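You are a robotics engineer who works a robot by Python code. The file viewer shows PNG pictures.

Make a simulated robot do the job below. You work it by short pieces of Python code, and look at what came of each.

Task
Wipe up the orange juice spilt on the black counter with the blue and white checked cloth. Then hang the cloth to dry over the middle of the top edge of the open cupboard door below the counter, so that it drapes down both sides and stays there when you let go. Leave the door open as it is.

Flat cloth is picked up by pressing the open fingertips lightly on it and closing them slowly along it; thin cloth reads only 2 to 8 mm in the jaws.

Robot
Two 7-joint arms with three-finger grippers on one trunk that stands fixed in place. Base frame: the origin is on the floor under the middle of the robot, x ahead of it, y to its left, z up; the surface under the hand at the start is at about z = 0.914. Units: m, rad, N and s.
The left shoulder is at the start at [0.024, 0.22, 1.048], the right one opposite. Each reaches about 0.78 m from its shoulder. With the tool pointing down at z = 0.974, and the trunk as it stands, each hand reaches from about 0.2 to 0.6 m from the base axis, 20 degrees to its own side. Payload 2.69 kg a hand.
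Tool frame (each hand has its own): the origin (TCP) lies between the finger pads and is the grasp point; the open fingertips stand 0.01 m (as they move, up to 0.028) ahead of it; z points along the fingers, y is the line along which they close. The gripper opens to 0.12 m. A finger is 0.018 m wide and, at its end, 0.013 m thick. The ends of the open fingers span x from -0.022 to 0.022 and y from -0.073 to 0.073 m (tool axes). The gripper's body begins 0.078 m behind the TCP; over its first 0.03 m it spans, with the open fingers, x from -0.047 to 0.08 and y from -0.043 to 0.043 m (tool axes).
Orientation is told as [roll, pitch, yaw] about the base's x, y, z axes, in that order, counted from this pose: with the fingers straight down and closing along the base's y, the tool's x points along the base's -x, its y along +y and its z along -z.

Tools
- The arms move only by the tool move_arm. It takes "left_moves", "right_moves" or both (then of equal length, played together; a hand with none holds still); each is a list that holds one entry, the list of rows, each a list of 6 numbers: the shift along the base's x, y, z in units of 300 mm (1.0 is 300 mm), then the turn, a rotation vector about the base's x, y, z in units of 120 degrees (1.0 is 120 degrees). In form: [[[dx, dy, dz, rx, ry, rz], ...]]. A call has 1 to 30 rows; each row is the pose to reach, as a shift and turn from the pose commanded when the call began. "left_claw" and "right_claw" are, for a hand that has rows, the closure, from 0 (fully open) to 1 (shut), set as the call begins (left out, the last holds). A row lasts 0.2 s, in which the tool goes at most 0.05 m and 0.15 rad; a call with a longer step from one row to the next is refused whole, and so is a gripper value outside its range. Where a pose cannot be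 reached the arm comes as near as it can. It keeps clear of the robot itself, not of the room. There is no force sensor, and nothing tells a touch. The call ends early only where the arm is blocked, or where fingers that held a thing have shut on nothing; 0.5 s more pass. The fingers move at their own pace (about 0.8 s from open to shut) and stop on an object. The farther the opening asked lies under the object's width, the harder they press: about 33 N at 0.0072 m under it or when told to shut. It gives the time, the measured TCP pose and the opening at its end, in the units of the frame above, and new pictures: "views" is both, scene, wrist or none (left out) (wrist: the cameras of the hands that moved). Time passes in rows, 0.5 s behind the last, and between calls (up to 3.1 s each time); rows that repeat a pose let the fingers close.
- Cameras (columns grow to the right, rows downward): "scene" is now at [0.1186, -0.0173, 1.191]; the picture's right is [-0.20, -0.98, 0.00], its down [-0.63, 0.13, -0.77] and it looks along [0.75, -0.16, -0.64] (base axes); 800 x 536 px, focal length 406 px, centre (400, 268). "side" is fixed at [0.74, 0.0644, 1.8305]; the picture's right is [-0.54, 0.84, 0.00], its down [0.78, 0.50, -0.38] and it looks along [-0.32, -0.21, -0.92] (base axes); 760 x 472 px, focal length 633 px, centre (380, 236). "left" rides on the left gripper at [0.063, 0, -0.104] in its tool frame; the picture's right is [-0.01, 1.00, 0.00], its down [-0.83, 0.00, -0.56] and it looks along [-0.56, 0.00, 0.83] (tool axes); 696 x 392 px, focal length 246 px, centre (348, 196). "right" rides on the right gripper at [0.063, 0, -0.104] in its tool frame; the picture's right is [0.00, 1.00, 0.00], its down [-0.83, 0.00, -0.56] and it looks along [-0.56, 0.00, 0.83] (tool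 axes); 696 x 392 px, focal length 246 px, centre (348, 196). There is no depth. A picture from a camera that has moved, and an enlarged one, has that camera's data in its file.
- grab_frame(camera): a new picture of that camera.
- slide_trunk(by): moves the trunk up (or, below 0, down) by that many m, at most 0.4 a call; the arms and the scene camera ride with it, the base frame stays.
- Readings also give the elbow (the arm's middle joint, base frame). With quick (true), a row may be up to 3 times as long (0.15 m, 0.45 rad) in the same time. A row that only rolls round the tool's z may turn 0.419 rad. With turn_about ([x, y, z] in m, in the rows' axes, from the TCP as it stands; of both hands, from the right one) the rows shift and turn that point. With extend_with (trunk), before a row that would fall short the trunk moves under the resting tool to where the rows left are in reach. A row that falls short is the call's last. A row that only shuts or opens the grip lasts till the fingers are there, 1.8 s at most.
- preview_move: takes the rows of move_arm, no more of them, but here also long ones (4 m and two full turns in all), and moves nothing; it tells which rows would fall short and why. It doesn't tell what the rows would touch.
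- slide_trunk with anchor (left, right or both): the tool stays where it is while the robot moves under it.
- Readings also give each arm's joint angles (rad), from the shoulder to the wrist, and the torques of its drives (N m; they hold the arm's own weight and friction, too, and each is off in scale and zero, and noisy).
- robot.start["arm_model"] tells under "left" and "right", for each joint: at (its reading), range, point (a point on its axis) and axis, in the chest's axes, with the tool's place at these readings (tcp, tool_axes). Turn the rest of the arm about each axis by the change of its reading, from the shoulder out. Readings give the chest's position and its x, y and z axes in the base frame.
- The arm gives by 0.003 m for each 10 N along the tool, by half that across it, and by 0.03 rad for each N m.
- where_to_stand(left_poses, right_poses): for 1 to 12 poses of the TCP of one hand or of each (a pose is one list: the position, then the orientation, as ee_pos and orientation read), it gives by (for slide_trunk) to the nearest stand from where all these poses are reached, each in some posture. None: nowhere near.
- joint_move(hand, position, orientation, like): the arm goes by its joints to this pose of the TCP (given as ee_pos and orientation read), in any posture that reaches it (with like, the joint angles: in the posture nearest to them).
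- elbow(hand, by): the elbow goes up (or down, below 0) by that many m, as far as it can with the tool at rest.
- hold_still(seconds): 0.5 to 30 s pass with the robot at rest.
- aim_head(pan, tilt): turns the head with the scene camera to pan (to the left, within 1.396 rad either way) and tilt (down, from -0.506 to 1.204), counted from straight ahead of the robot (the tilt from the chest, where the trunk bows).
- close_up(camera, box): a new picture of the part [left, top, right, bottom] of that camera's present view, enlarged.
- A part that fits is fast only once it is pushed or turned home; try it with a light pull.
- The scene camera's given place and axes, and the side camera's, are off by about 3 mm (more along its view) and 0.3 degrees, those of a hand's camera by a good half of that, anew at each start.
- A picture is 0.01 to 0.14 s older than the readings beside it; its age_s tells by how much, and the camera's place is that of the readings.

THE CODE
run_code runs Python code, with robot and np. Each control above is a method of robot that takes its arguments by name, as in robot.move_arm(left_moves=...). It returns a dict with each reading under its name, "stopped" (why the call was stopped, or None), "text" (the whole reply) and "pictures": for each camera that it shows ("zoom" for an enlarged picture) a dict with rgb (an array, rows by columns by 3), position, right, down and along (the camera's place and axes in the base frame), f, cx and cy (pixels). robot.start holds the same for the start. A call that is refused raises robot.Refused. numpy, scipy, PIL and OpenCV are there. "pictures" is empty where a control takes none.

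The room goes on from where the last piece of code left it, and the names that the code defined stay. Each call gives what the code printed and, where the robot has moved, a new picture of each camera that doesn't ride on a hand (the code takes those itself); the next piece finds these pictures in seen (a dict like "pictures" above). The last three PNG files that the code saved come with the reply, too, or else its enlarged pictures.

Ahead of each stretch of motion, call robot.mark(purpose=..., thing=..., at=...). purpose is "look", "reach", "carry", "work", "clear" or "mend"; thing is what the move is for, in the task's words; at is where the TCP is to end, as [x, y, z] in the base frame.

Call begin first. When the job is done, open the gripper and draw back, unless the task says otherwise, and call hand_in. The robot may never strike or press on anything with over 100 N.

Request:
begin()

```text
The code runs in /workdir/runs/start0.
time_s: 0.0
left_ee_pos: [0.3336, 0.0816, 1.121]
left_orientation: [-0.001, -0.003, 0.003]
left_opening: 0.1197
left_joint angles: [2.808, 0.372, 1.251, 1.501, -0.688, -1.733, 1.054]
left_joint torques: [10.07, 0.57, 4.21, -4.85, -0.15, -0.06, 0.13]
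left_elbow: [0.1864, 0.3033, 1.2756]
right_ee_pos: [0.3474, -0.2091, 1.1005]
right_orientation: [0.001, 0.001, 0.001]
right_opening: 0.1197
right_joint angles: [2.96, 0.651, 0.941, 1.642, -0.742, -1.709, 0.763]
right_joint torques: [14.55, -2.88, 4.03, -5.89, 0.08, -0.15, -0.11]
right_elbow: [0.1479, -0.38, 1.2648]
trunk travel left (down, up): [-0.41, 0.027]
chest position: [0.0036, -0.0001, 1.0528]
chest axes: [[0.9663, 0.0001, -0.2575], [-0.0001, 1.0, 0.0], [0.2575, 0.0, 0.9663]]
head pan, tilt: [-0.204, 0.698]
at 0 s; pictures: scene, side
```

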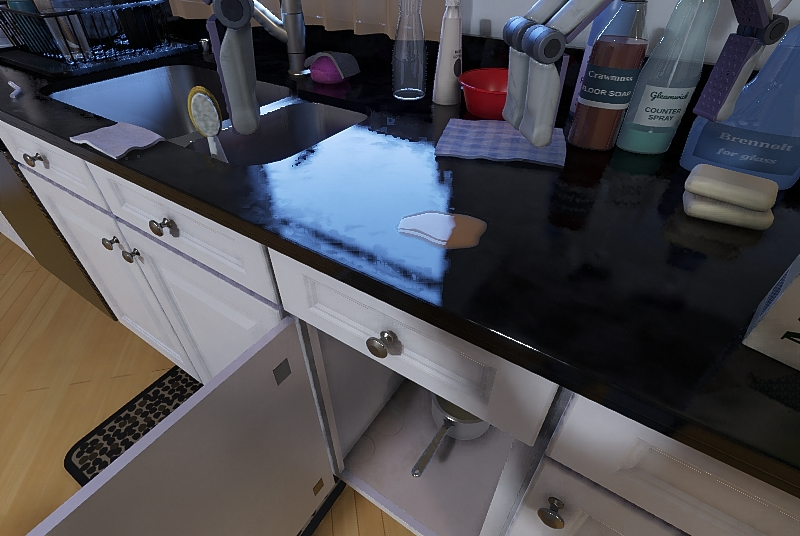

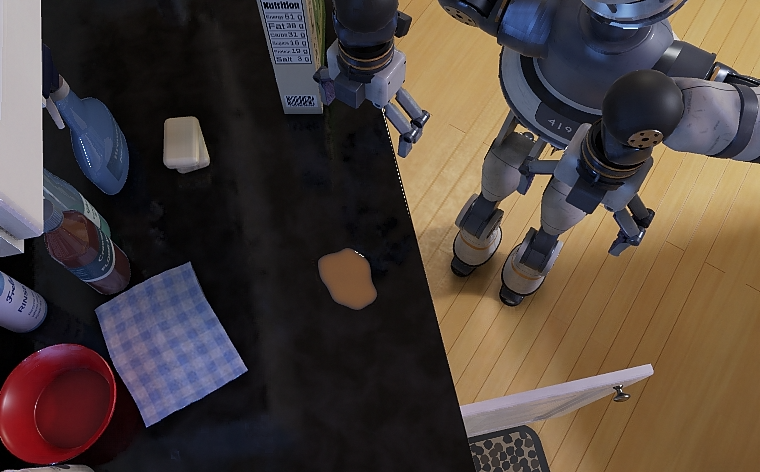

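```python
import numpy as np
from PIL import Image
S=robot.start
print(S.keys())
for k,v in S['pictures'].items():
    print(k,{a:b for a,b in v.items() if a!='rgb'})
print(S['arm_model'])
def ray(p,u,v):
    d=np.array(p['along'])+np.array(p['right'])*(u-p['cx'])/p['f']+np.array(p['down'])*(v-p['cy'])/p['f']
    return np.array(p['position']),d/np.linalg.norm(d)
def onz(p,u,v,z=0.914):
    o,d=ray(p,u,v); return o+d*(z-o[2])/d[2]
def proj(p,X):
    r=np.array(X)-np.array(p['position']); z=r@np.array(p['along'])
    return np.array([p['cx']+p['f']*(r@np.array(p['right']))/z,p['cy']+p['f']*(r@np.array(p['down']))/z])
def tri(*obs):
    A=np.zeros((3,3));b=np.zeros(3)
    for p,u,v in obs:
        o,d=ray(p,u,v);M=np.eye(3)-np.outer(d,d);A+=M;b+=M@o
    X=np.linalg.solve(A,b)
    return X,[np.round(proj(p,X)-[u,v],1) for p,u,v in obs]
np.set_printoptions(precision=4,suppress=True)
sc=S['pictures']['scene'];sd=S['pictures']['side']
for uv in [(190,262),(247,370),(146,427),(95,310),(347,278),(463,410),(385,110)]: print(uv,onz(sd,*uv))
for uv in [(565,165),(435,154),(449,119),(442,229)]: print(uv,onz(sc,*uv))
z1=robot.close_up(camera='side',box=[60,220,420,460])['pictures']['zoom']
z2=robot.close_up(camera='scene',box=[380,60,640,270])['pictures']['zoom']
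z3=robot.close_up(camera='side',box=[420,300,700,472])['pictures']['zoom']
```

```text
dict_keys(['stopped', 'text', 'time_s', 'left_ee_pos', 'left_orientation', 'left_opening', 'left_joint angles', 'left_joint torques', 'left_elbow', 'right_ee_pos', 'right_orientation', 'right_opening', 'right_joint angles', 'right_joint torques', 'right_elbow', 'trunk travel left (down, up)', 'chest position', 'chest axes', 'head pan, tilt', 'pictures', 'arm_model'])
scene {'position': array([ 0.1186, -0.0173,  1.191 ]), 'right': array([-0.2025, -0.9793,  0.    ]), 'down': array([-0.6297,  0.1302, -0.7659]), 'along': array([ 0.75  , -0.1551, -0.643 ]), 'f': 405.6, 'cx': 400.0, 'cy': 268.0, 'age_s': 0.05}
right {'position': array([ 0.2848, -0.2111,  1.204 ]), 'right': array([-0.0046,  1.    ,  0.0012]), 'down': array([0.8315, 0.0032, 0.5555]), 'along': array([ 0.5554,  0.0035, -0.8315]), 'f': 245.9, 'cx': 348.0, 'cy': 196.0, 'age_s': 0.034}
left {'position': array([0.2704, 0.0814, 1.2251]), 'right': array([ 4.7e-03,  1.0e+00, -9.0e-04]), 'down': array([ 0.8307, -0.0034,  0.5568]), 'along': array([ 0.5568, -0.0033, -0.8307]), 'f': 245.9, 'cx': 348.0, 'cy': 196.0, 'age_s': 0.036}
side {'position': array([0.74  , 0.0644, 1.8305]), 'right': array([-0.5425,  0.8401,  0.    ]), 'down': array([ 0.7755,  0.5008, -0.3844]), 'along': array([-0.3229, -0.2085, -0.9232]), 'f': 632.6, 'cx': 380.0, 'cy': 236.0, 'age_s': 0.071}
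{'left': {'at': [2.80823, 0.37158, 1.25053, 1.50168, -0.68749, -1.73294, 1.05383], 'range': [[-1.15192, 2.96706], [-0.40143, 2.56563], [-2.56563, 2.56563], [0.03491, 2.51327], [-2.86234, 2.86234], [-2.00713, 2.00713], [-3.00197, 3.00197]], 'point': [[0.02, 0.1542, 0.0], [0.02, 0.2202, 0.0], [0.0466, 0.2519, 0.0769], [0.1204, 0.3009, 0.2627], [0.1652, 0.2392, 0.3115], [0.2439, 0.0825, 0.3632], [0.2581, 0.0824, 0.31]], 'axis': [[0.0, -1.0, 0.0], [-0.9449, 0.0, 0.3272], [-0.3049, -0.3631, -0.8805], [0.8595, 0.2933, -0.4186], [-0.4303, 0.8572, -0.2829], [-0.8393, -0.4953, -0.2241], [-0.2584, 0.0007, 0.966]], 'slides': [False, False, False, False, False, False, False], 'tcp': [0.3008, 0.0823, 0.1503], 'tool_axes': [[-0.966, -0.0012, -0.2584], [-0.001, 1.0, -0.001], [0.2584, -0.0007, -0.966]]}, 'right': {'at': [2.96008, 0.65118, 0.94073, 1.64288, -0.74089, -1.70938, 0.76341], 'range': [[-1.15192, 2.96706], [-0.40143, 2.56563], [-2.56563, 2.56563], [0.03491, 2.51327], [-2.86234, 2.86234], [-2.00713, 2.00713], [-3.00197, 3.00197]], 'point': [[0.02, -0.1542, 0.0], [0.02, -0.2202, 0.0], [0.0326, -0.2732, 0.0683], [0.0808, -0.3785, 0.2384], [0.1426, -0.3354, 0.2886], [0.2625, -0.2103, 0.3467], [0.2766, -0.2103, 0.2936]], 'axis': [[0.0, -1.0, 0.0], [0.9836, 0.0, -0.1806], [0.1437, -0.6061, 0.7823], [-0.7302, 0.4686, 0.4971], [0.6558, 0.6847, 0.3179], [0.668, -0.7225, 0.1781], [0.2577, 0.0, -0.9662]], 'slides': [False, False, False, False, False, False, False], 'tcp': [0.3193, -0.2103, 0.1338], 'tool_axes': [[-0.9662, 0.0001, -0.2577], [0.0001, 1.0, 0.0], [0.2577, 0.0, -0.9662]]}}
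(190, 262) [ 0.615  -0.3653  0.914 ]
(247, 370) [ 0.6993 -0.1902  0.914 ]
(146, 427) [ 0.8387 -0.2602  0.914 ]
(95, 310) [ 0.7516 -0.4358  0.914 ]
(347, 278) [ 0.5051 -0.1472  0.914 ]
(463, 410) [0.579  0.0996 0.914 ]
(385, 110) [ 0.2186 -0.2621  0.914 ]
(565, 165) [ 0.6297 -0.3796  0.914 ]
(435, 154) [ 0.7076 -0.1962  0.914 ]
(449, 119) [ 0.8515 -0.2634  0.914 ]
(442, 229) [ 0.5027 -0.1482  0.914 ]
at 0 s; pictures: 002_zoom.png, 003_zoom.png, 004_zoom.png
```

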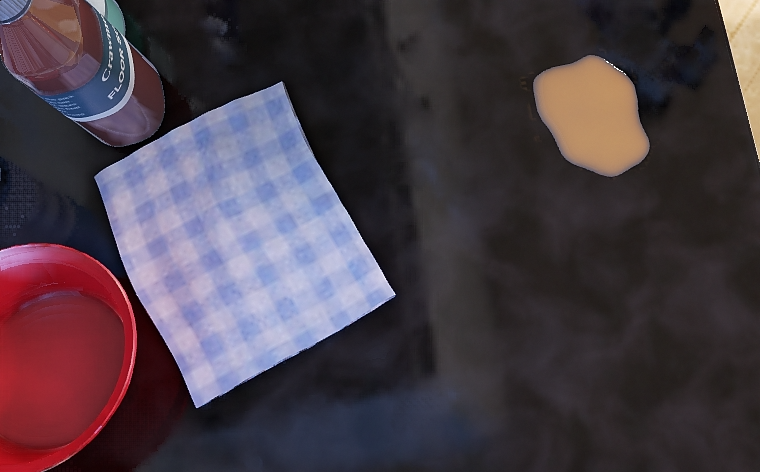

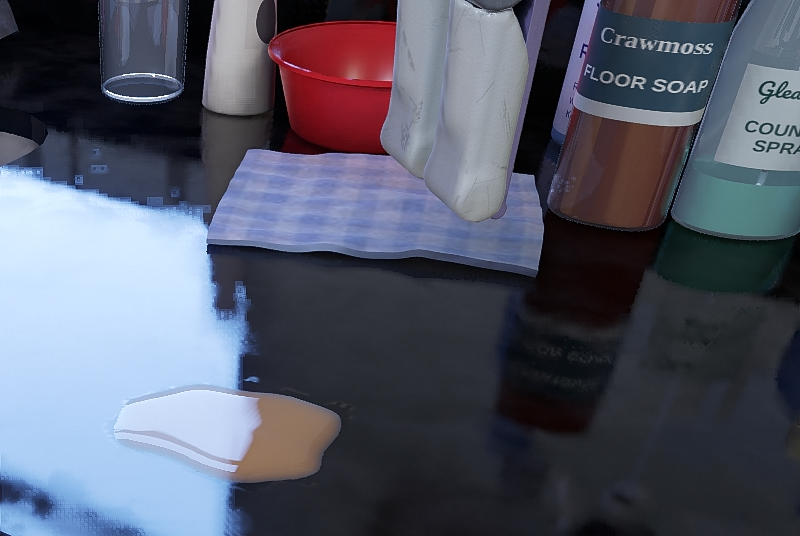

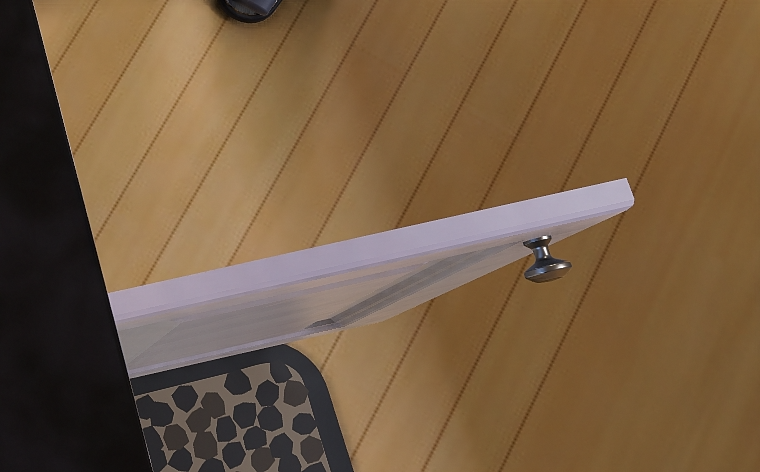

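```python
def save(p,name,s=1):
    im=Image.fromarray(np.asarray(p['rgb']).astype(np.uint8))
    if s!=1: im=im.resize((int(im.width*s),int(im.height*s)),Image.LANCZOS)
    im.save(name)
save(S['pictures']['left'],'l.png',1.5);save(S['pictures']['right'],'r.png',1.5)
z4=robot.close_up(camera='scene',box=[0,290,360,536])['pictures']['zoom'];save(z4,'z4.png')
print(tri((z1,395,295),(z2,207,239)),tri((z1,283,82),(z2,537,271)),tri((z1,198,407),(z2,249,149)),tri((z1,95,178),(z2,534,175)))
```

```text
(array([ 0.6987, -0.1903,  0.9185]), [array([-2., -2.]), array([-3.3,  0.9])]) (array([ 0.6139, -0.3642,  0.9203]), [array([-1.6, -2.5]), array([-4.2,  1.3])]) (array([ 0.8364, -0.2591,  0.92  ]), [array([-2.5, -2.7]), array([-3.5,  1.1])]) (array([ 0.7507, -0.4363,  0.9189]), [array([-2.6, -4. ]), array([-5.4,  1.9])])
at 0 s; pictures: l.png, r.png, z4.png
```

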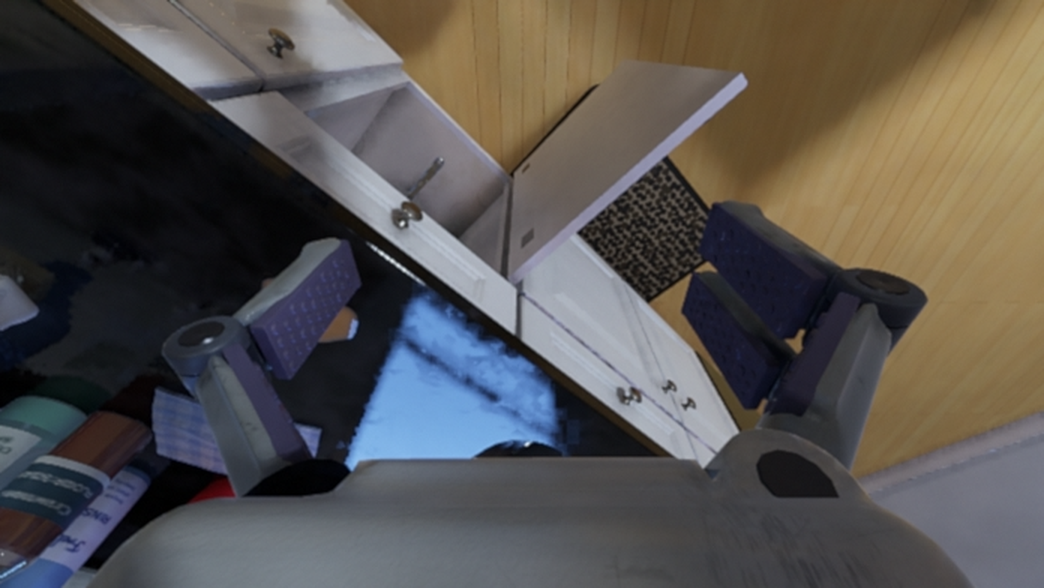

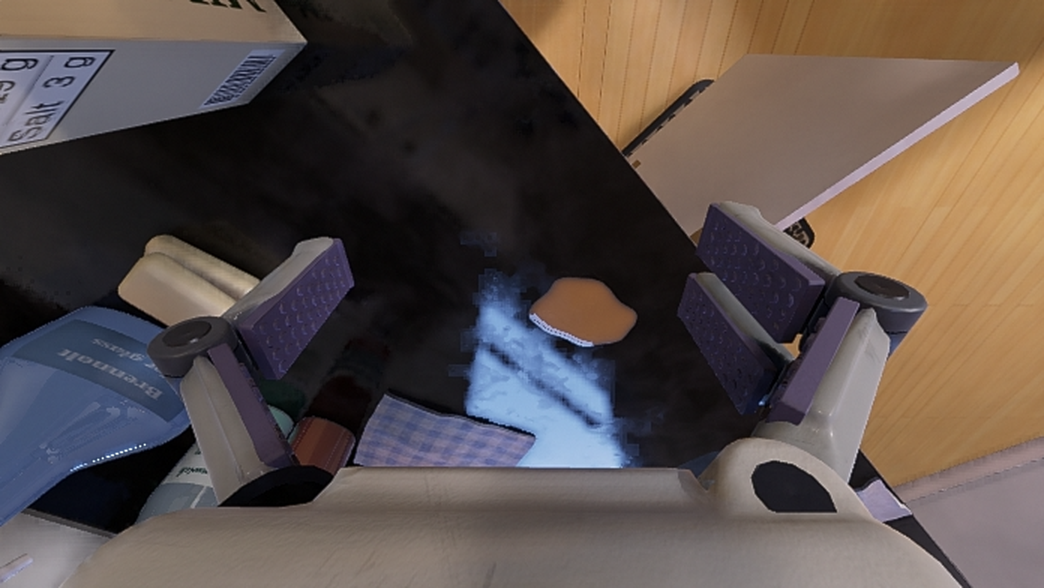

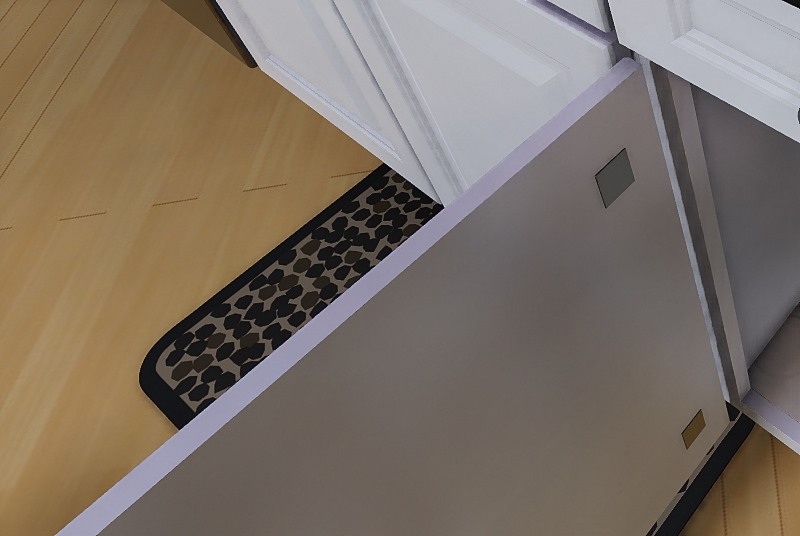

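```python
L=S['pictures']['left'];Rr=S['pictures']['right']
print(tri((z3,627,178),(L,741/1.5,73/1.5),(Rr,1015/1.5,62/1.5)))
print(tri((z3,633,196),(L,747/1.5,82/1.5),(Rr,1019/1.5,72/1.5)))
print(tri((z4,640,64),(L,510/1.5,277/1.5)))
print(tri((z4,626,57),(L,516/1.5,284/1.5)))
zl=robot.close_up(camera='left',box=[310,20,530,210])['pictures']['zoom']
zr=robot.close_up(camera='right',box=[480,20,696,170])['pictures']['zoom']
zc=robot.close_up(camera='right',box=[210,230,370,320])['pictures']['zoom']
```

```text
(array([0.2963, 0.3439, 0.7144]), [array([-3.6, -0.4]), array([ 1.7, -0.8]), array([-0.6,  0.4])])
(array([0.3058, 0.3517, 0.7177]), [array([-2.3, -0.5]), array([ 1.3, -0.6]), array([-0.6,  0.4])])
(array([0.5766, 0.0589, 0.7212]), [array([-1.9,  1.6]), array([-0.6,  0.4])])
(array([0.5935, 0.0692, 0.7141]), [array([-0.6,  0.5]), array([-0.2,  0.1])])
at 0 s; pictures: 006_zoom.png, 007_zoom.png, 008_zoom.png
```

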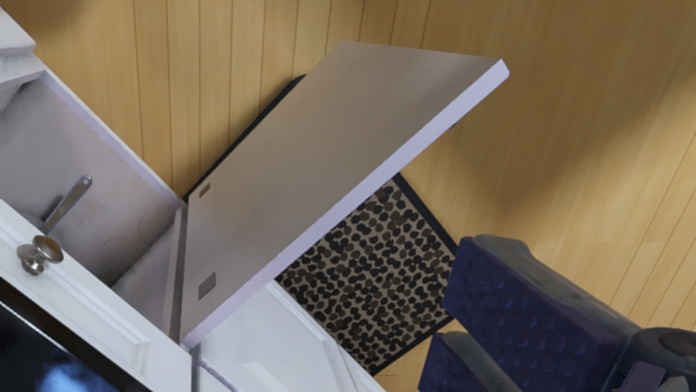

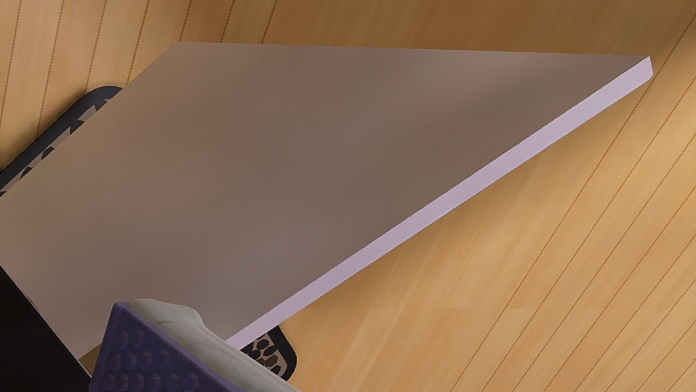

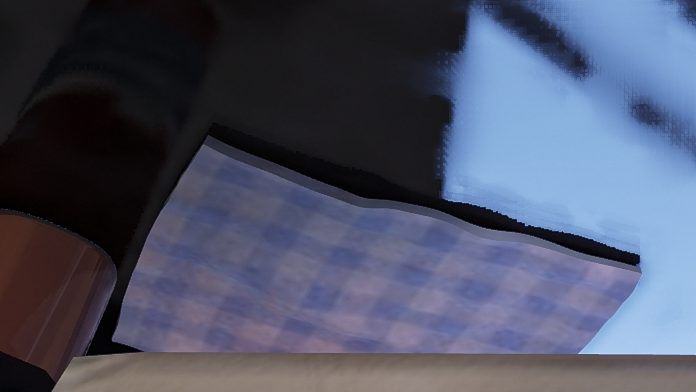

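```python
from scipy.spatial.transform import Rotation as Rot
yw=np.radians(-26)
for name,pose in [('BC',[0.75,-0.26,0.94,0,0,yw]),('ctr',[0.725,-0.312,0.94,0,0,yw]),('AD',[0.70,-0.364,0.94,0,0,yw]),('BCnear',[0.72,-0.245,0.94,0,0,yw]),('BCtilt',[0.75,-0.26,0.94,0,-0.25,yw]),('BCtilt2',[0.75,-0.26,0.94,0,-0.5,yw]),('spill',[0.505,-0.147,0.94,0,0,-0.78]),('door',[0.465,0.229,0.75,0,0,-0.79]),('doorhi',[0.40,0.16,0.95,0,0,-0.79])]:
    r=robot.where_to_stand(right_poses=[pose]);print(name,r['text'])
    r=robot.where_to_stand(left_poses=[pose]);print('   left',r['text'])
```

```text
BC by: None
   left by: None
ctr by: None
   left by: None
AD by: None
   left by: None
BCnear by: None
   left by: None
BCtilt by: None
   left by: None
BCtilt2 by: None
   left by: None
spill by: 0.0
   left by: None
door by: None
   left by: 0.0
doorhi by: None
   left by: 0.0
at 0 s; pictures: scene, side
```

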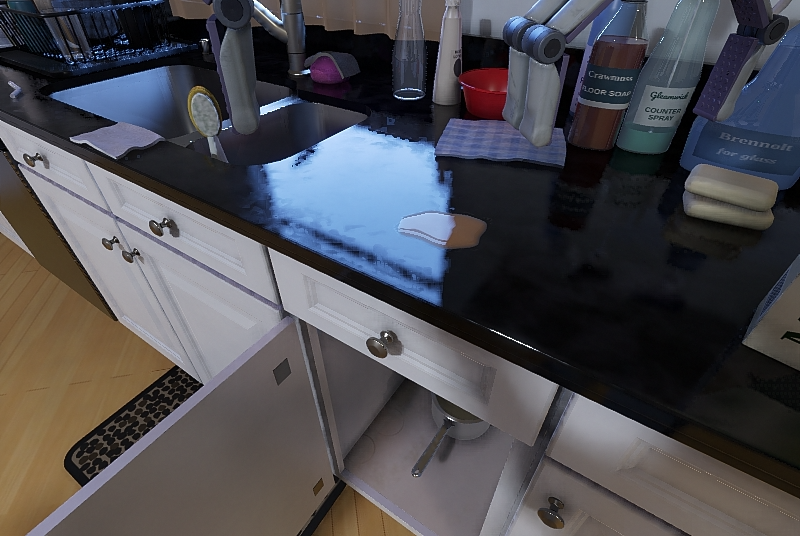

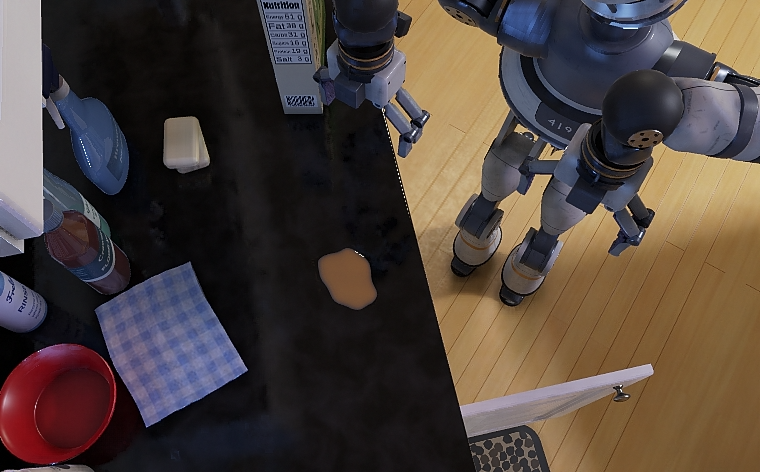

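```python
from scipy.optimize import least_squares
AM=S['arm_model']
R0=np.diag([-1.,1,-1])
def ori2R(o): return Rot.from_euler('xyz',o).as_matrix()@R0
def R2ori(R): return Rot.from_matrix(R@R0.T).as_euler('xyz')
CP=np.array(S['chest position']);CA=np.array(S['chest axes']).T
def fk(h,q,cp=None,ca=None,pts=False):
    cp=CP if cp is None else cp; ca=CA if ca is None else ca
    m=AM[h];R=np.eye(3);t=np.zeros(3);P=[]
    for i in range(7):
        a=np.array(m['axis'][i]);p=np.array(m['point'][i])
        P.append(cp+ca@(R@p+t))
        Ri=Rot.from_rotvec(a/np.linalg.norm(a)*(q[i]-m['at'][i])).as_matrix()
        t=R@(p-Ri@p)+t;R=R@Ri
    X=cp+ca@(R@np.array(m['tcp'])+t);Rt=ca@R@np.array(m['tool_axes']).T
    return (X,Rt,np.array(P)) if pts else (X,Rt)
print(fk('right',S['right_joint angles'],pts=True))
print(fk('left',S['left_joint angles'],pts=True))
def ik(h,X,R,q0=None,cp=None,n=1,margin=0.03):
    m=AM[h];lo,hi=np.array(m['range']).T;lo=lo+margin;hi=hi-margin
    best=None
    for k in range(n):
        q=np.clip(m['at'] if q0 is None else q0,lo+1e-4,hi-1e-4) if k==0 else np.random.uniform(lo,hi)
        def f(qq):
            x,r=fk(h,qq,cp);return np.r_[x-X,0.2*Rot.from_matrix(r@R.T).as_rotvec(),1e-4*(qq-q)]
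        s=least_squares(f,q,bounds=(lo,hi),max_nfev=60)
        e=np.linalg.norm(s.fun[:6])
        if best is None or e<best[1]: best=(s.x,e)
        if e<5e-4:break
    return best
def Rlean(yaw,lean,side=0):
    # yaw about z, lean about the closing axis (fingers point forward for lean>0)
    return (Rot.from_euler('z',yaw,degrees=True)*Rot.from_euler('x',side,degrees=True)*Rot.from_euler('y',-lean,degrees=True)).as_matrix()@R0
A=np.array([0.614,-0.364]);B=np.array([0.699,-0.190]);C=np.array([0.836,-0.259]);D=np.array([0.751,-0.436])
el=(B-A)/np.linalg.norm(B-A);es=np.array([el[1],-el[0]])
for s,t in [(0.04,0.03),(0.04,0.077),(0.097,0.02),(0.097,0.04),(0.097,0.077),(0.154,0.02),(0.154,0.04),(0.154,0.077)]:
    tip=np.r_[A+s*el+t*es,0.917]
    out=[]
    for lean in [0,10,20,25,30,35,40,45,50,60]:
        R=Rlean(-26,lean);X=tip-R[:,2]*0.026
        r=robot.where_to_stand(right_poses=[list(X)+list(R2ori(R))]);out.append((lean,r['by']))
    print(s,t,tip,out)
```

```text
(array([ 0.347 , -0.2104,  1.1001]), array([[-1.    ,  0.0001,  0.0017],
       [ 0.0001,  1.    , -0.0001],
       [-0.0017, -0.0001, -1.    ]]), array([[ 0.0229, -0.1543,  1.0476],
       [ 0.0229, -0.2203,  1.0476],
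       [ 0.0527, -0.2733,  1.1104],
       [ 0.1431, -0.3785,  1.2624],
       [ 0.2158, -0.3355,  1.295 ],
       [ 0.3466, -0.2104,  1.3204],
       [ 0.3466, -0.2104,  1.2655]]))
(array([0.3332, 0.0823, 1.1208]), array([[-1.    , -0.0019,  0.0015],
       [-0.0018,  1.    , -0.0015],
       [-0.0015, -0.0015, -1.    ]]), array([[0.0229, 0.1541, 1.0476],
       [0.0229, 0.2201, 1.0476],
       [0.0684, 0.2518, 1.1151],
       [0.1876, 0.3009, 1.2756],
       [0.2435, 0.2393, 1.3113],
       [0.3329, 0.0827, 1.3412],
       [0.3329, 0.0825, 1.2861]]))
0.04 0.03 [ 0.6585 -0.3412  0.917 ] [(0, None), (10, None), (20, None), (25, None), (30, -0.1), (35, -0.1), (40, -0.1), (45, -0.1), (50, -0.1), (60, 0.0)]
0.04 0.077 [ 0.7007 -0.3619  0.917 ] [(0, None), (10, None), (20, None), (25, None), (30, None), (35, None), (40, -0.1), (45, -0.1), (50, -0.1), (60, -0.1)]
0.097 0.02 [ 0.6745 -0.2856  0.917 ] [(0, None), (10, None), (20, None), (25, None), (30, None), (35, -0.1), (40, -0.1), (45, -0.1), (50, -0.1), (60, -0.1)]
0.097 0.04 [ 0.6925 -0.2944  0.917 ] [(0, None), (10, None), (20, None), (25, None), (30, None), (35, None), (40, -0.1), (45, -0.1), (50, -0.1), (60, -0.1)]
0.097 0.077 [ 0.7258 -0.3106  0.917 ] [(0, None), (10, None), (20, None), (25, None), (30, None), (35, None), (40, None), (45, -0.1), (50, -0.1), (60, -0.1)]
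0.154 0.02 [ 0.6996 -0.2344  0.917 ] [(0, None), (10, None), (20, None), (25, None), (30, None), (35, None), (40, -0.1), (45, -0.1), (50, -0.1), (60, -0.1)]
0.154 0.04 [ 0.7175 -0.2432  0.917 ] [(0, None), (10, None), (20, None), (25, None), (30, None), (35, None), (40, None), (45, -0.1), (50, -0.1), (60, -0.1)]
0.154 0.077 [ 0.7508 -0.2594  0.917 ] [(0, None), (10, None), (20, None), (25, None), (30, None), (35, None), (40, None), (45, None), (50, None), (60, -0.1)]
at 0 s; pictures: scene, side
```

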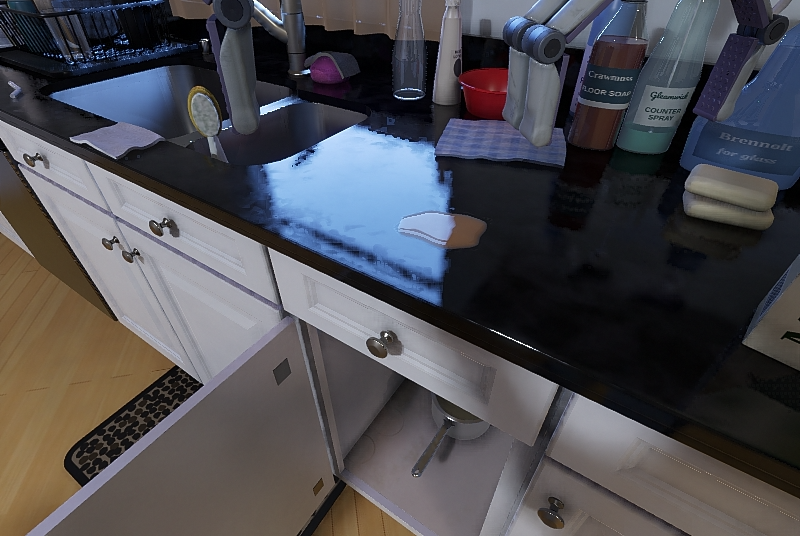

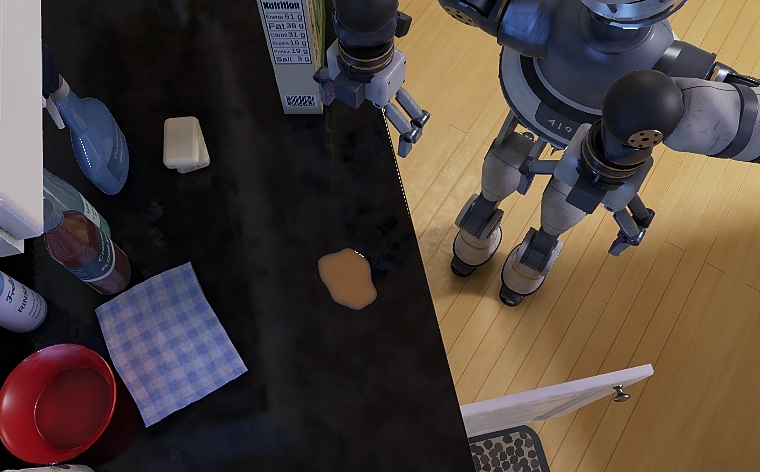

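```python
import time
t0=time.time()
def wts(X,R): return robot.where_to_stand(right_poses=[[float(a) for a in list(X)+list(R2ori(R))]])['by']
for lean in [0,20,30,40]:
    R=Rlean(-26,lean);out=[]
    for x in np.arange(0.54,0.74,0.01):
        tip=np.array([x,-0.35,0.917]);b=wts(tip-R[:,2]*0.026,R);out.append((round(float(x),2),b))
        if b is None:break
    print(lean,out)
print(time.time()-t0)
# neighbours (base points, scene camera)
for n,uv in [('soapbottle L',(568,141)),('soapbottle front',(590,151)),('soapbottle R',(613,146)),('green L',(616,142)),('green front',(642,154)),('green R',(669,148)),('blue L',(680,163)),('bars L',(684,212)),('bars R',(768,230)),('carton',(742,342)),('bowl',(490,120))]:
    print(n,onz(sc,*uv))
print('carton',onz(sd,284,114),onz(sd,323,114))
pts=[(320,258),(335,250),(350,248),(365,257),(371,270),(377,295),(370,305),(358,309),(337,301),(322,282)]
print(np.array([onz(sd,*p)[:2] for p in pts]))
```

```text
0 [(0.54, None)]
20 [(0.54, 0.0), (0.55, 0.0), (0.56, 0.0), (0.57, 0.0), (0.58, 0.0), (0.59, 0.0), (0.6, 0.0), (0.61, 0.0), (0.62, None)]
30 [(0.54, 0.0), (0.55, 0.0), (0.56, 0.0), (0.57, 0.0), (0.58, 0.0), (0.59, 0.0), (0.6, 0.0), (0.61, 0.0), (0.62, 0.0), (0.63, 0.0), (0.64, 0.0), (0.65, 0.0), (0.66, -0.1), (0.67, None)]
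40 [(0.54, 0.0), (0.55, 0.0), (0.56, 0.0), (0.57, 0.0), (0.58, 0.0), (0.59, 0.0), (0.6, 0.0), (0.61, 0.0), (0.62, -0.1), (0.63, -0.1), (0.64, -0.1), (0.65, -0.1), (0.66, -0.1), (0.67, -0.1), (0.68, -0.1), (0.69, -0.1), (0.7, -0.1), (0.71, None)]
4.909045457839966
soapbottle L [ 0.7117 -0.4305  0.914 ]
soapbottle front [ 0.6678 -0.4448  0.914 ]
soapbottle R [ 0.6778 -0.493   0.914 ]
green L [ 0.6915 -0.5077  0.914 ]
green front [ 0.6407 -0.5198  0.914 ]
green R [ 0.6521 -0.5782  0.914 ]
blue L [ 0.6002 -0.556   0.914 ]
bars L [ 0.477  -0.4601  0.914 ]
bars R [ 0.4218 -0.5293  0.914 ]
carton [ 0.2829 -0.356   0.914 ]
bowl [ 0.8309 -0.3373  0.914 ]
carton [ 0.3189 -0.4025  0.914 ] [ 0.2828 -0.3466  0.914 ]
[[ 0.5008 -0.2006]
 [ 0.4772 -0.1886]
 [ 0.4618 -0.1708]
 [ 0.4616 -0.143 ]
 [ 0.4744 -0.1235]
 [ 0.503  -0.094 ]
 [ 0.5218 -0.0943]
 [ 0.5368 -0.106 ]
 [ 0.5436 -0.1395]
 [ 0.5311 -0.1756]]
at 0 s; pictures: scene, side
```

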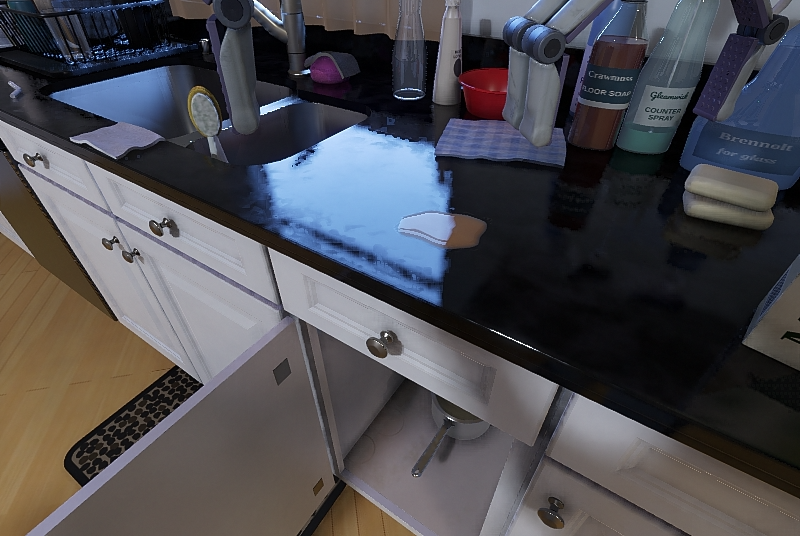

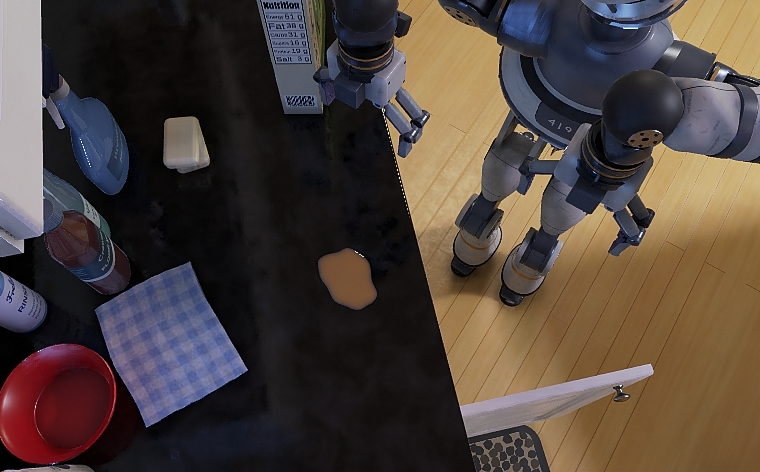

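```python
for e in [0.035,0.1,0.2,0.3,0.4,0.5,0.6,0.8,1.0]:
    q=np.array(AM['right']['at']);q[3]=e;X,R,P=fk('right',q,pts=True);print(e,np.linalg.norm(P[5]-P[1]))
cmd={'right':(np.array(S['right_ee_pos']),ori2R([0,0,0])),'left':(np.array(S['left_ee_pos']),ori2R([0,0,0]))}
def rows(h,poses):
    X0,Rr0=cmd[h]
    return [[[float(a) for a in np.r_[(X-X0)/0.3,Rot.from_matrix(R@Rr0.T).as_rotvec()/np.radians(120)]] for X,R in poses]]
for s,t in [(0.04,0.077),(0.04,0.06),(0.04,0.045)]:
  for lean in [25,30,35,40]:
    tip=np.r_[A+s*el+t*es,0.917];R=Rlean(-26,lean);X=tip-R[:,2]*0.026-R[:,0]*0.013
    r=robot.preview_move(right_moves=rows('right',[(X+[-0.03,0.01,0.05],R),(X,R)]));print(s,t,lean,round(np.linalg.norm(X-0.22*R[:,2]-[0.023,-0.22,1.048]),3),r['text'])
```

```text
0.035 0.5608649974191255
0.1 0.5620919986424039
0.2 0.5628220113186974
0.3 0.5621474247580988
0.4 0.5600699317934482
0.5 0.5565947497676473
0.6 0.5517306081900314
0.8 0.5378877932624297
1.0 0.518680579478218
0.04 0.077 25 0.611 right hand would fall short: row 1, 2 (row 1: the arm is stretched; short by 0.046 m and 0.07 rad; no clear posture reaches the last pose from here; it does with the tool turned by [-0.227, -0.471, 0.0] rad about the base axes; with extend_with the robot looks for a place from which the rows are in reach)
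0.04 0.077 30 0.591 right hand would fall short: row 1, 2 (row 1: the arm is stretched; short by 0.011 m and 0.017 rad; no clear posture reaches the last pose from here; it does with the tool turned by [0.122, -0.471, 0.192] rad about the base axes; with extend_with the robot looks for a place from which the rows are in reach)
0.04 0.077 35 0.572 right hand would fall short: row 2 (row 2: the arm is stretched; short by 0.016 m and 0.0 rad; the last pose is in reach with the trunk moved by -0.05 m; with extend_with the robot looks for a place from which the rows are in reach)
0.04 0.077 40 0.554 every row is in reach
0.04 0.06 25 0.595 right hand would fall short: row 1, 2 (row 1: the arm is stretched; short by 0.018 m and 0.035 rad; no clear posture reaches the last pose from here; it does with the tool turned by [0.14, -0.471, 0.157] rad about the base axes; with extend_with the robot looks for a place from which the rows are in reach)
0.04 0.06 30 0.575 right hand would fall short: row 2 (row 2: the arm is stretched; short by 0.027 m and 0.0 rad; the last pose is in reach with the trunk moved by -0.05 m; with extend_with the robot looks for a place from which the rows are in reach)
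0.04 0.06 35 0.556 every row is in reach
0.04 0.06 40 0.538 every row is in reach
0.04 0.045 25 0.581 right hand would fall short: row 2 (row 2: the arm is stretched; short by 0.049 m and 0.0 rad; no clear posture reaches the last pose from here; it does with the tool turned by [0.14, -0.471, 0.157] rad about the base axes; with extend_with the robot looks for a place from which the rows are in reach)
0.04 0.045 30 0.561 every row is in reach
0.04 0.045 35 0.542 every row is in reach
0.04 0.045 40 0.524 every row is in reach
at 0 s; pictures: scene, side
```

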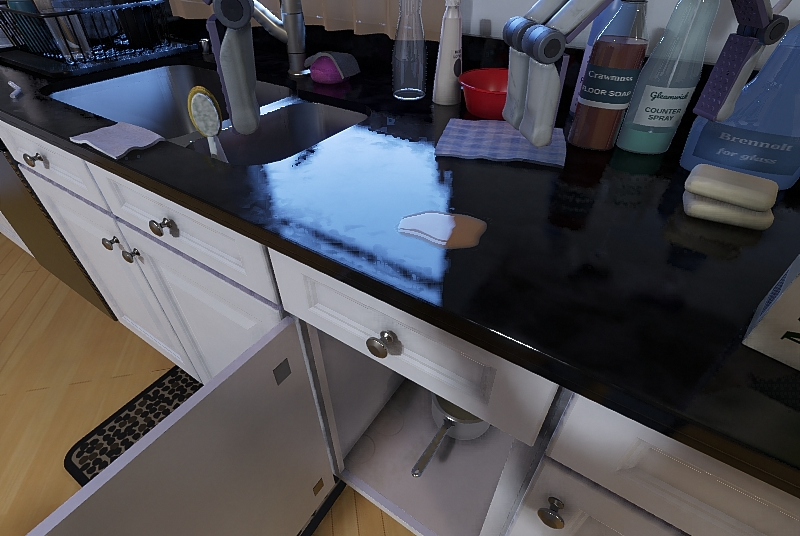

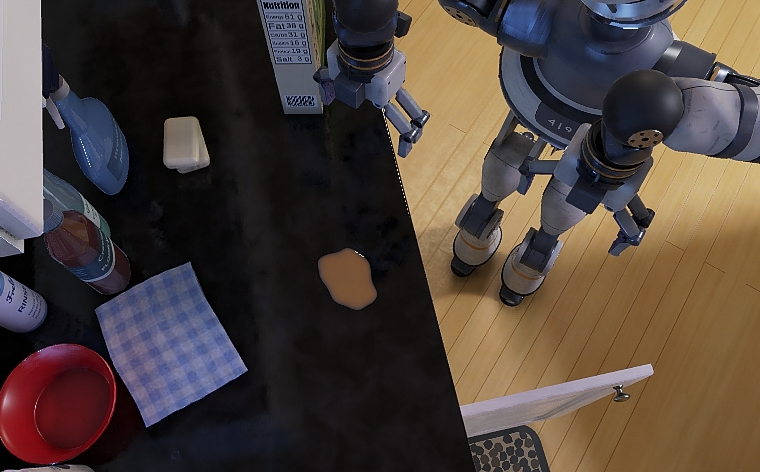

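```python
for z in [1.0,1.1,1.15,1.2,1.25]: print(z,proj(sd,[0.3189,-0.4025,z]),proj(sd,[0.2828,-0.3466,z]))
robot.mark(purpose='look',thing='carton beside the way to the cloth',at=list(S['right_ee_pos']))
r=robot.aim_head(pan=-0.75,tilt=0.45);sc2=r['pictures']['scene'];print(r['text'])
```

```text
1.0 [276.3868  83.4594] [318.4821  83.4591]
1.1 [265.8487  41.1559] [312.2254  41.1556]
1.15 [259.7328  16.6044] [308.5942  16.6041]
1.2 [252.9245 -10.7269] [304.552 -10.727]
1.25 [245.299  -41.3383] [300.0245 -41.3384]
time_s: 1.4
left_ee_pos: [0.3335, 0.0816, 1.121]
left_orientation: [-0.001, -0.003, 0.003]
left_opening: 0.1197
left_joint angles: [2.808, 0.372, 1.251, 1.501, -0.688, -1.733, 1.054]
left_joint torques: [10.02, 0.56, 4.07, -4.76, -0.15, -0.03, 0.15]
left_elbow: [0.1864, 0.3033, 1.2756]
right_ee_pos: [0.3472, -0.2091, 1.1005]
right_orientation: [0.001, 0.001, 0.001]
right_opening: 0.1197
right_joint angles: [2.96, 0.651, 0.941, 1.642, -0.742, -1.709, 0.763]
right_joint torques: [14.36, -2.91, 4.08, -5.99, 0.06, -0.15, -0.05]
right_elbow: [0.1479, -0.38, 1.2648]
trunk travel left (down, up): [-0.41, 0.027]
chest position: [0.0034, -0.0, 1.0528]
chest axes: [[0.9663, 0.0, -0.2575], [0.0, 1.0, 0.0], [0.2575, 0.0, 0.9663]]
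head pan, tilt: [-0.749, 0.45]
at 1 s; pictures: scene, side
```

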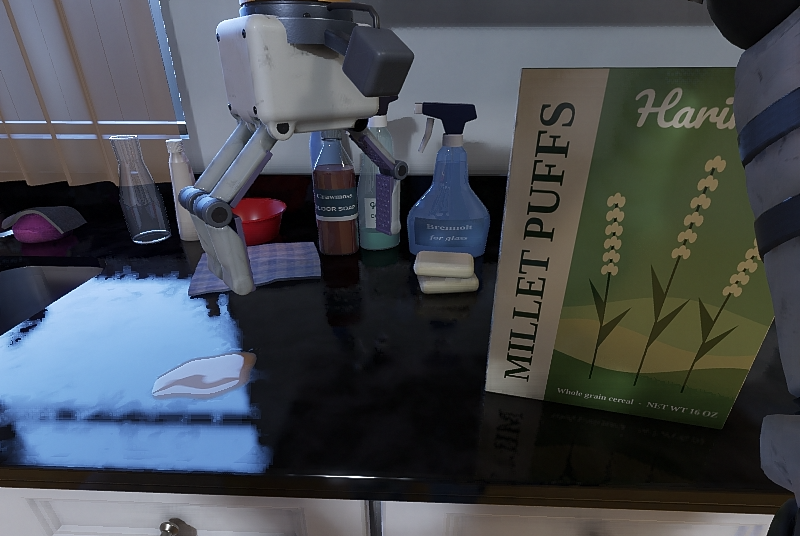

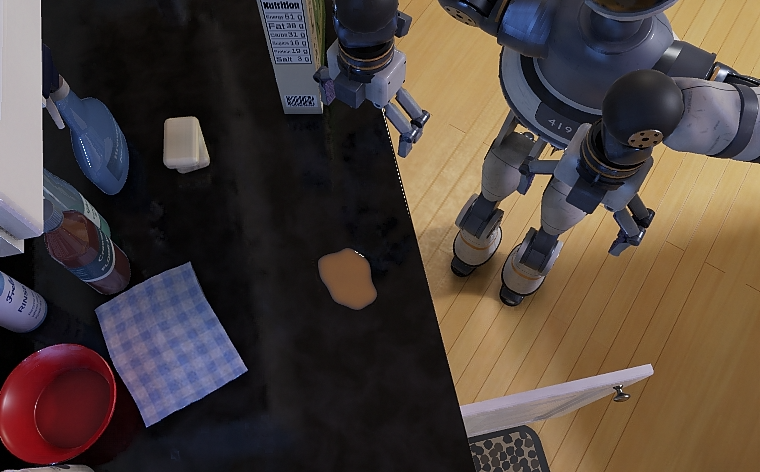

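```python
b0=onz(sc2,485,391);b1=onz(sc2,722,428);print(b0,b1)
for z in [1.18,1.19,1.2,1.21]: print(z,proj(sc2,[b0[0],b0[1],z]))
bx0=np.array([0.283,-0.348]);bu=(b1-b0)[:2];bl=np.linalg.norm(bu);bu/=bl;bv=np.array([-bu[1],bu[0]]);print(bu,bv,bl)
def boxd(P):
    r=P[:2]-bx0;c=np.array([r@bu,r@bv,P[2]]);return np.linalg.norm(c-np.clip(c,[0,0,0.914],[bl,0.07,1.2]))
def armd(q,cp=None):
    X,R,P=fk('right',q,cp,pts=True)
    return min(boxd(a+(b-a)*t) for a,b in [(P[1],P[3]),(P[3],P[5])] for t in np.linspace(0,1,15))
print(armd(S['right_joint angles']))
# all elbow places for a pose
def family(X,R,cp=None,h='right'):
    m=AM[h];lo,hi=np.array(m['range']).T;out=[]
    for k in range(40):
        q,e=ik(h,X,R,np.random.uniform(lo,hi),cp,margin=0.005)
        if e<1e-3: out.append(q)
    out.sort(key=lambda q:q[2]);return out
tip=np.r_[A+0.04*el+0.06*es,0.917];R=Rlean(-26,38);X=tip-R[:,2]*0.026-R[:,0]*0.013
for q in family(X,R): print(np.round(q,2),fk('right',q,pts=True)[2][3],round(armd(q),3))
z=robot.close_up(camera='side',box=[240,0,560,200])
```

```text
[ 0.2803 -0.3489  0.914 ] [ 0.1001 -0.471   0.914 ]
1.18 [516.9474 121.014 ]
1.19 [518.6251 106.8442]
1.2 [520.3515  92.262 ]
1.21 [522.129  77.249]
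[-0.828  -0.5607] [ 0.5607 -0.828 ] 0.21769048183014345
0.08194797833817785
[ 1.78 -0.15 -2.16  0.71  2.07 -1.23 -0.  ] [ 0.3148 -0.1999  1.0471] 0.146
[ 1.8  -0.16 -2.09  0.71  2.01 -1.21 -0.02] [ 0.3146 -0.1974  1.0513] 0.148
[ 1.85 -0.19 -1.9   0.71  1.84 -1.14 -0.04] [ 0.3137 -0.1919  1.0636] 0.152
[ 2.26 -0.04 -0.55  0.71 -2.75  0.73 -2.94] [ 0.2986 -0.2224  1.1457] 0.125
[ 2.28 -0.01 -0.43  0.71  0.23 -0.71  0.27] [ 0.2971 -0.2303  1.1494] 0.118
[ 2.29  0.03 -0.31  0.71  0.05 -0.71  0.34] [ 0.2956 -0.2387  1.1523] 0.11
[ 2.31  0.15  0.01  0.71 -0.4  -0.73  0.52] [ 0.2921 -0.2622  1.1544] 0.086
[ 2.31  0.18  0.11  0.71 -0.53 -0.74  0.57] [ 0.2913 -0.269   1.1535] 0.079
[ 2.3   0.18  0.12  0.71 -0.54 -0.75  0.58] [ 0.2912 -0.2697  1.1534] 0.079
[ 2.3   0.2   0.16  0.71  2.54  0.76 -2.54] [ 0.2908 -0.2732  1.1528] 0.075
[ 2.25  0.33  0.58  0.71  2.04  0.87 -2.41] [ 0.2889 -0.3     1.1398] 0.048
[ 2.18  0.4   0.87  0.71  1.75  0.97 -2.36] [ 0.289  -0.3139  1.1256] 0.035
[ 2.03  0.47  1.36  0.71 -1.81 -1.13  0.77] [ 0.2912 -0.3263  1.0968] 0.023
[ 1.95  0.47  1.62  0.71  1.12  1.21 -2.4 ] [ 0.2932 -0.3276  1.0802] 0.023
[ 1.88  0.46  1.81  0.71  0.98  1.26 -2.43] [ 0.2949 -0.3261  1.0688] 0.025
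[ 1.85  0.46  1.91  0.71 -2.24 -1.29  0.69] [ 0.296  -0.3243  1.0627] 0.027
[ 1.84  0.45  1.95  0.71  0.87  1.3  -2.46] [ 0.2964 -0.3237  1.0602] 0.028
[ 1.76  0.41  2.2   0.71  0.66  1.36 -2.52] [ 0.2993 -0.3164  1.0458] 0.036
at 1 s; pictures: 167_zoom.png
```

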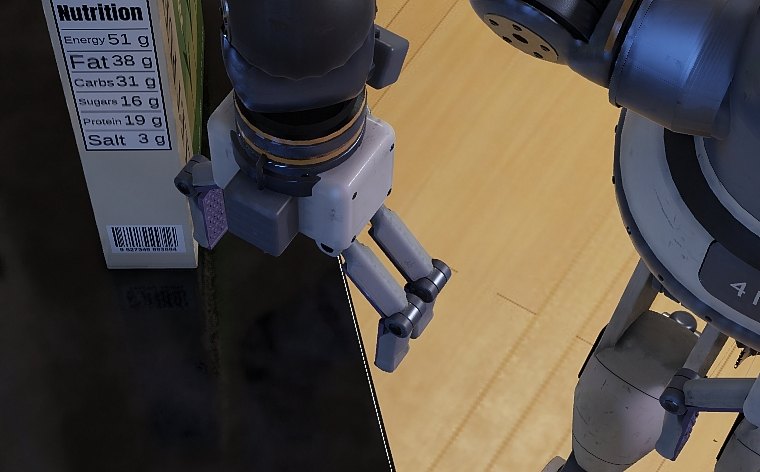

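```python
import re
def boxd(P):
    r=P[:2]-bx0;c=np.array([r@bu,r@bv,P[2]]);return np.linalg.norm(c-np.clip(c,[0,0,0.914],[bl,0.07,1.217]))
t0=time.time()
def pv(X,R):
    r=robot.preview_move(right_moves=rows('right',[(X,R)]));t=r['text']
    if 'every row' in t: return 0
    m=re.search(r'trunk moved by (-?[\d.]+)',t)
    if m: return float(m.group(1))
    return None if 'no clear posture' in t else 'P'
r=robot.preview_move(right_moves=rows('right',[(X,R)]));print({k:v for k,v in r.items() if k!='pictures'})
for zw in [1.14,1.05,0.95,0.85,0.75,0.65]:
    R=Rlean(0,40);out=[]
    for xw in np.arange(0.56,0.80,0.01):
        b=pv(np.array([xw,-0.22,zw])+0.22*R[:,2],R);out.append((round(float(xw),2),b))
        if b is None:break
    print(zw,out,round(time.time()-t0))
```

```text
{'stopped': None, 'text': 'every row is in reach', 'every row is in reach': ''}
1.14 [(0.56, 0), (0.57, 0), (0.58, 0), (0.59, -0.05), (0.6, None)] 1
1.05 [(0.56, 0), (0.57, 0), (0.58, 0), (0.59, -0.05), (0.6, -0.05), (0.61, -0.1), (0.62, None)] 3
0.95 [(0.56, 0), (0.57, 0), (0.58, 0), (0.59, -0.05), (0.6, -0.05), (0.61, -0.05), (0.62, -0.1), (0.63, None)] 5
0.85 [(0.56, -0.1), (0.57, -0.1), (0.58, -0.15), (0.59, -0.05), (0.6, -0.1), (0.61, -0.1), (0.62, -0.15), (0.63, -0.2), (0.64, -0.25), (0.65, -0.3), (0.66, None)] 9
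0.75 [(0.56, -0.15), (0.57, -0.15), (0.58, -0.2), (0.59, -0.2), (0.6, -0.25), (0.61, -0.15), (0.62, -0.3), (0.63, -0.2), (0.64, -0.25), (0.65, -0.25), (0.66, -0.3), (0.67, -0.35), (0.68, -0.4), (0.69, None)] 15
0.65 [(0.56, -0.2), (0.57, -0.25), (0.58, -0.25), (0.59, -0.25), (0.6, -0.3), (0.61, -0.3), (0.62, -0.35), (0.63, -0.35), (0.64, -0.35), (0.65, -0.4), (0.66, -0.3), (0.67, -0.35), (0.68, -0.35), (0.69, -0.4), (0.7, None)] 21
at 1 s; pictures: scene, side
```

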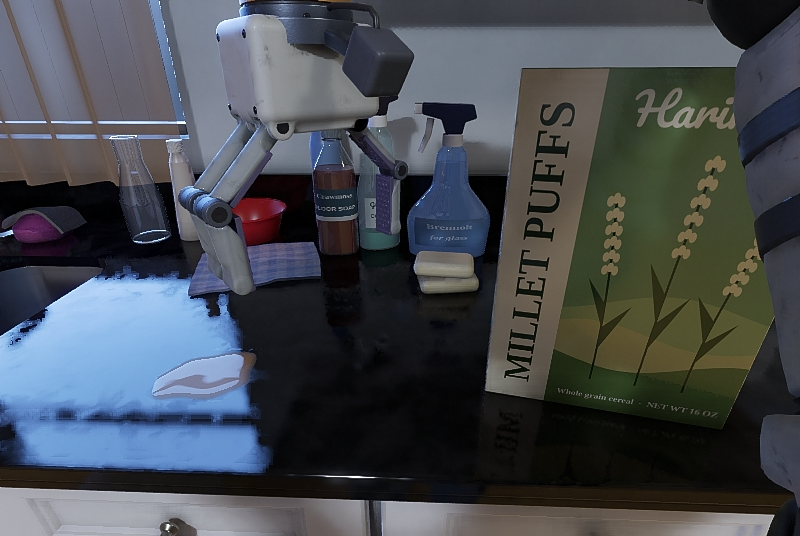

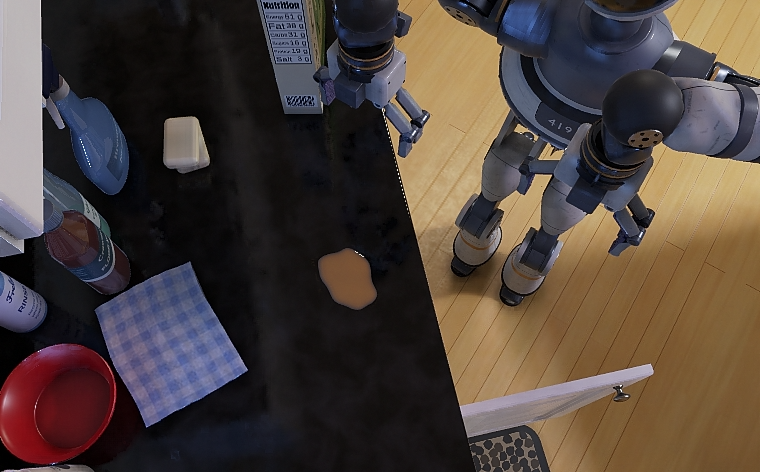

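```python
Rg=Rlean(-26,35,0)
tipg=np.r_[A+0.044*el+0.06*es,0.917];Xg=tipg-Rg[:,2]*0.026-Rg[:,0]*0.013
Xp=Xg+[-0.05,0.025,0.06+0.07];print(Xg,Xp)
q0=np.array(S['right_joint angles'])
for q in family(Xp,Rg):
    if q[5]>0: continue
    ds=[armd(q0+(q-q0)*t) for t in np.linspace(0,1,11)]
    print(np.round(q,2),np.round(ds,3))
z=robot.close_up(camera='scene',box=[160,110,430,310])
z=robot.close_up(camera='right',box=[90,120,290,330])
z=robot.close_up(camera='right',box=[430,120,630,330])
```

```text
[ 0.6834 -0.3489  0.9458] [ 0.6334 -0.3239  1.0758]
[ 1.95 -0.15 -2.43  0.76  2.2  -1.62  0.01] [0.07  0.042 0.011 0.004 0.    0.009 0.021 0.041 0.072 0.111 0.15 ]
[ 2.19 -0.27 -1.69  0.76  1.53 -1.36 -0.07] [0.07  0.06  0.036 0.028 0.032 0.043 0.058 0.076 0.1   0.131 0.168]
[ 2.46 -0.2  -0.88  0.76  0.74 -1.08  0.07] [0.07  0.074 0.06  0.054 0.054 0.061 0.072 0.087 0.105 0.126 0.15 ]
[ 2.57 -0.05 -0.4   0.76  0.17 -1.    0.27] [0.07  0.074 0.07  0.064 0.062 0.065 0.071 0.081 0.093 0.108 0.125]
[ 2.57 -0.03 -0.34  0.76  0.1  -1.    0.3 ] [0.07  0.074 0.071 0.065 0.062 0.065 0.07  0.079 0.091 0.105 0.121]
[ 2.58 -0.01 -0.28  0.76  0.03 -0.99  0.32] [0.07  0.074 0.072 0.066 0.063 0.065 0.07  0.078 0.089 0.103 0.118]
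[ 2.59  0.03 -0.18  0.76 -0.1  -1.    0.37] [0.07  0.074 0.073 0.067 0.064 0.065 0.068 0.075 0.085 0.097 0.111]
[ 2.6   0.09 -0.01  0.76 -0.31 -1.01  0.45] [0.07  0.073 0.075 0.068 0.064 0.064 0.065 0.07  0.078 0.088 0.099]
[ 2.6   0.11  0.03  0.76 -0.36 -1.01  0.47] [0.07  0.073 0.075 0.069 0.064 0.063 0.065 0.069 0.077 0.085 0.096]
[ 2.59  0.12  0.07  0.76 -0.41 -1.02  0.49] [0.07  0.073 0.075 0.069 0.064 0.063 0.064 0.068 0.074 0.083 0.093]
[ 2.59  0.14  0.11  0.76 -0.45 -1.03  0.51] [0.07  0.072 0.074 0.069 0.064 0.063 0.063 0.067 0.073 0.081 0.091]
[ 2.59  0.16  0.18  0.76 -0.54 -1.04  0.54] [0.07  0.072 0.073 0.069 0.064 0.062 0.062 0.064 0.069 0.076 0.086]
at 1 s; pictures: 230_zoom.png, 231_zoom.png, 232_zoom.png
```

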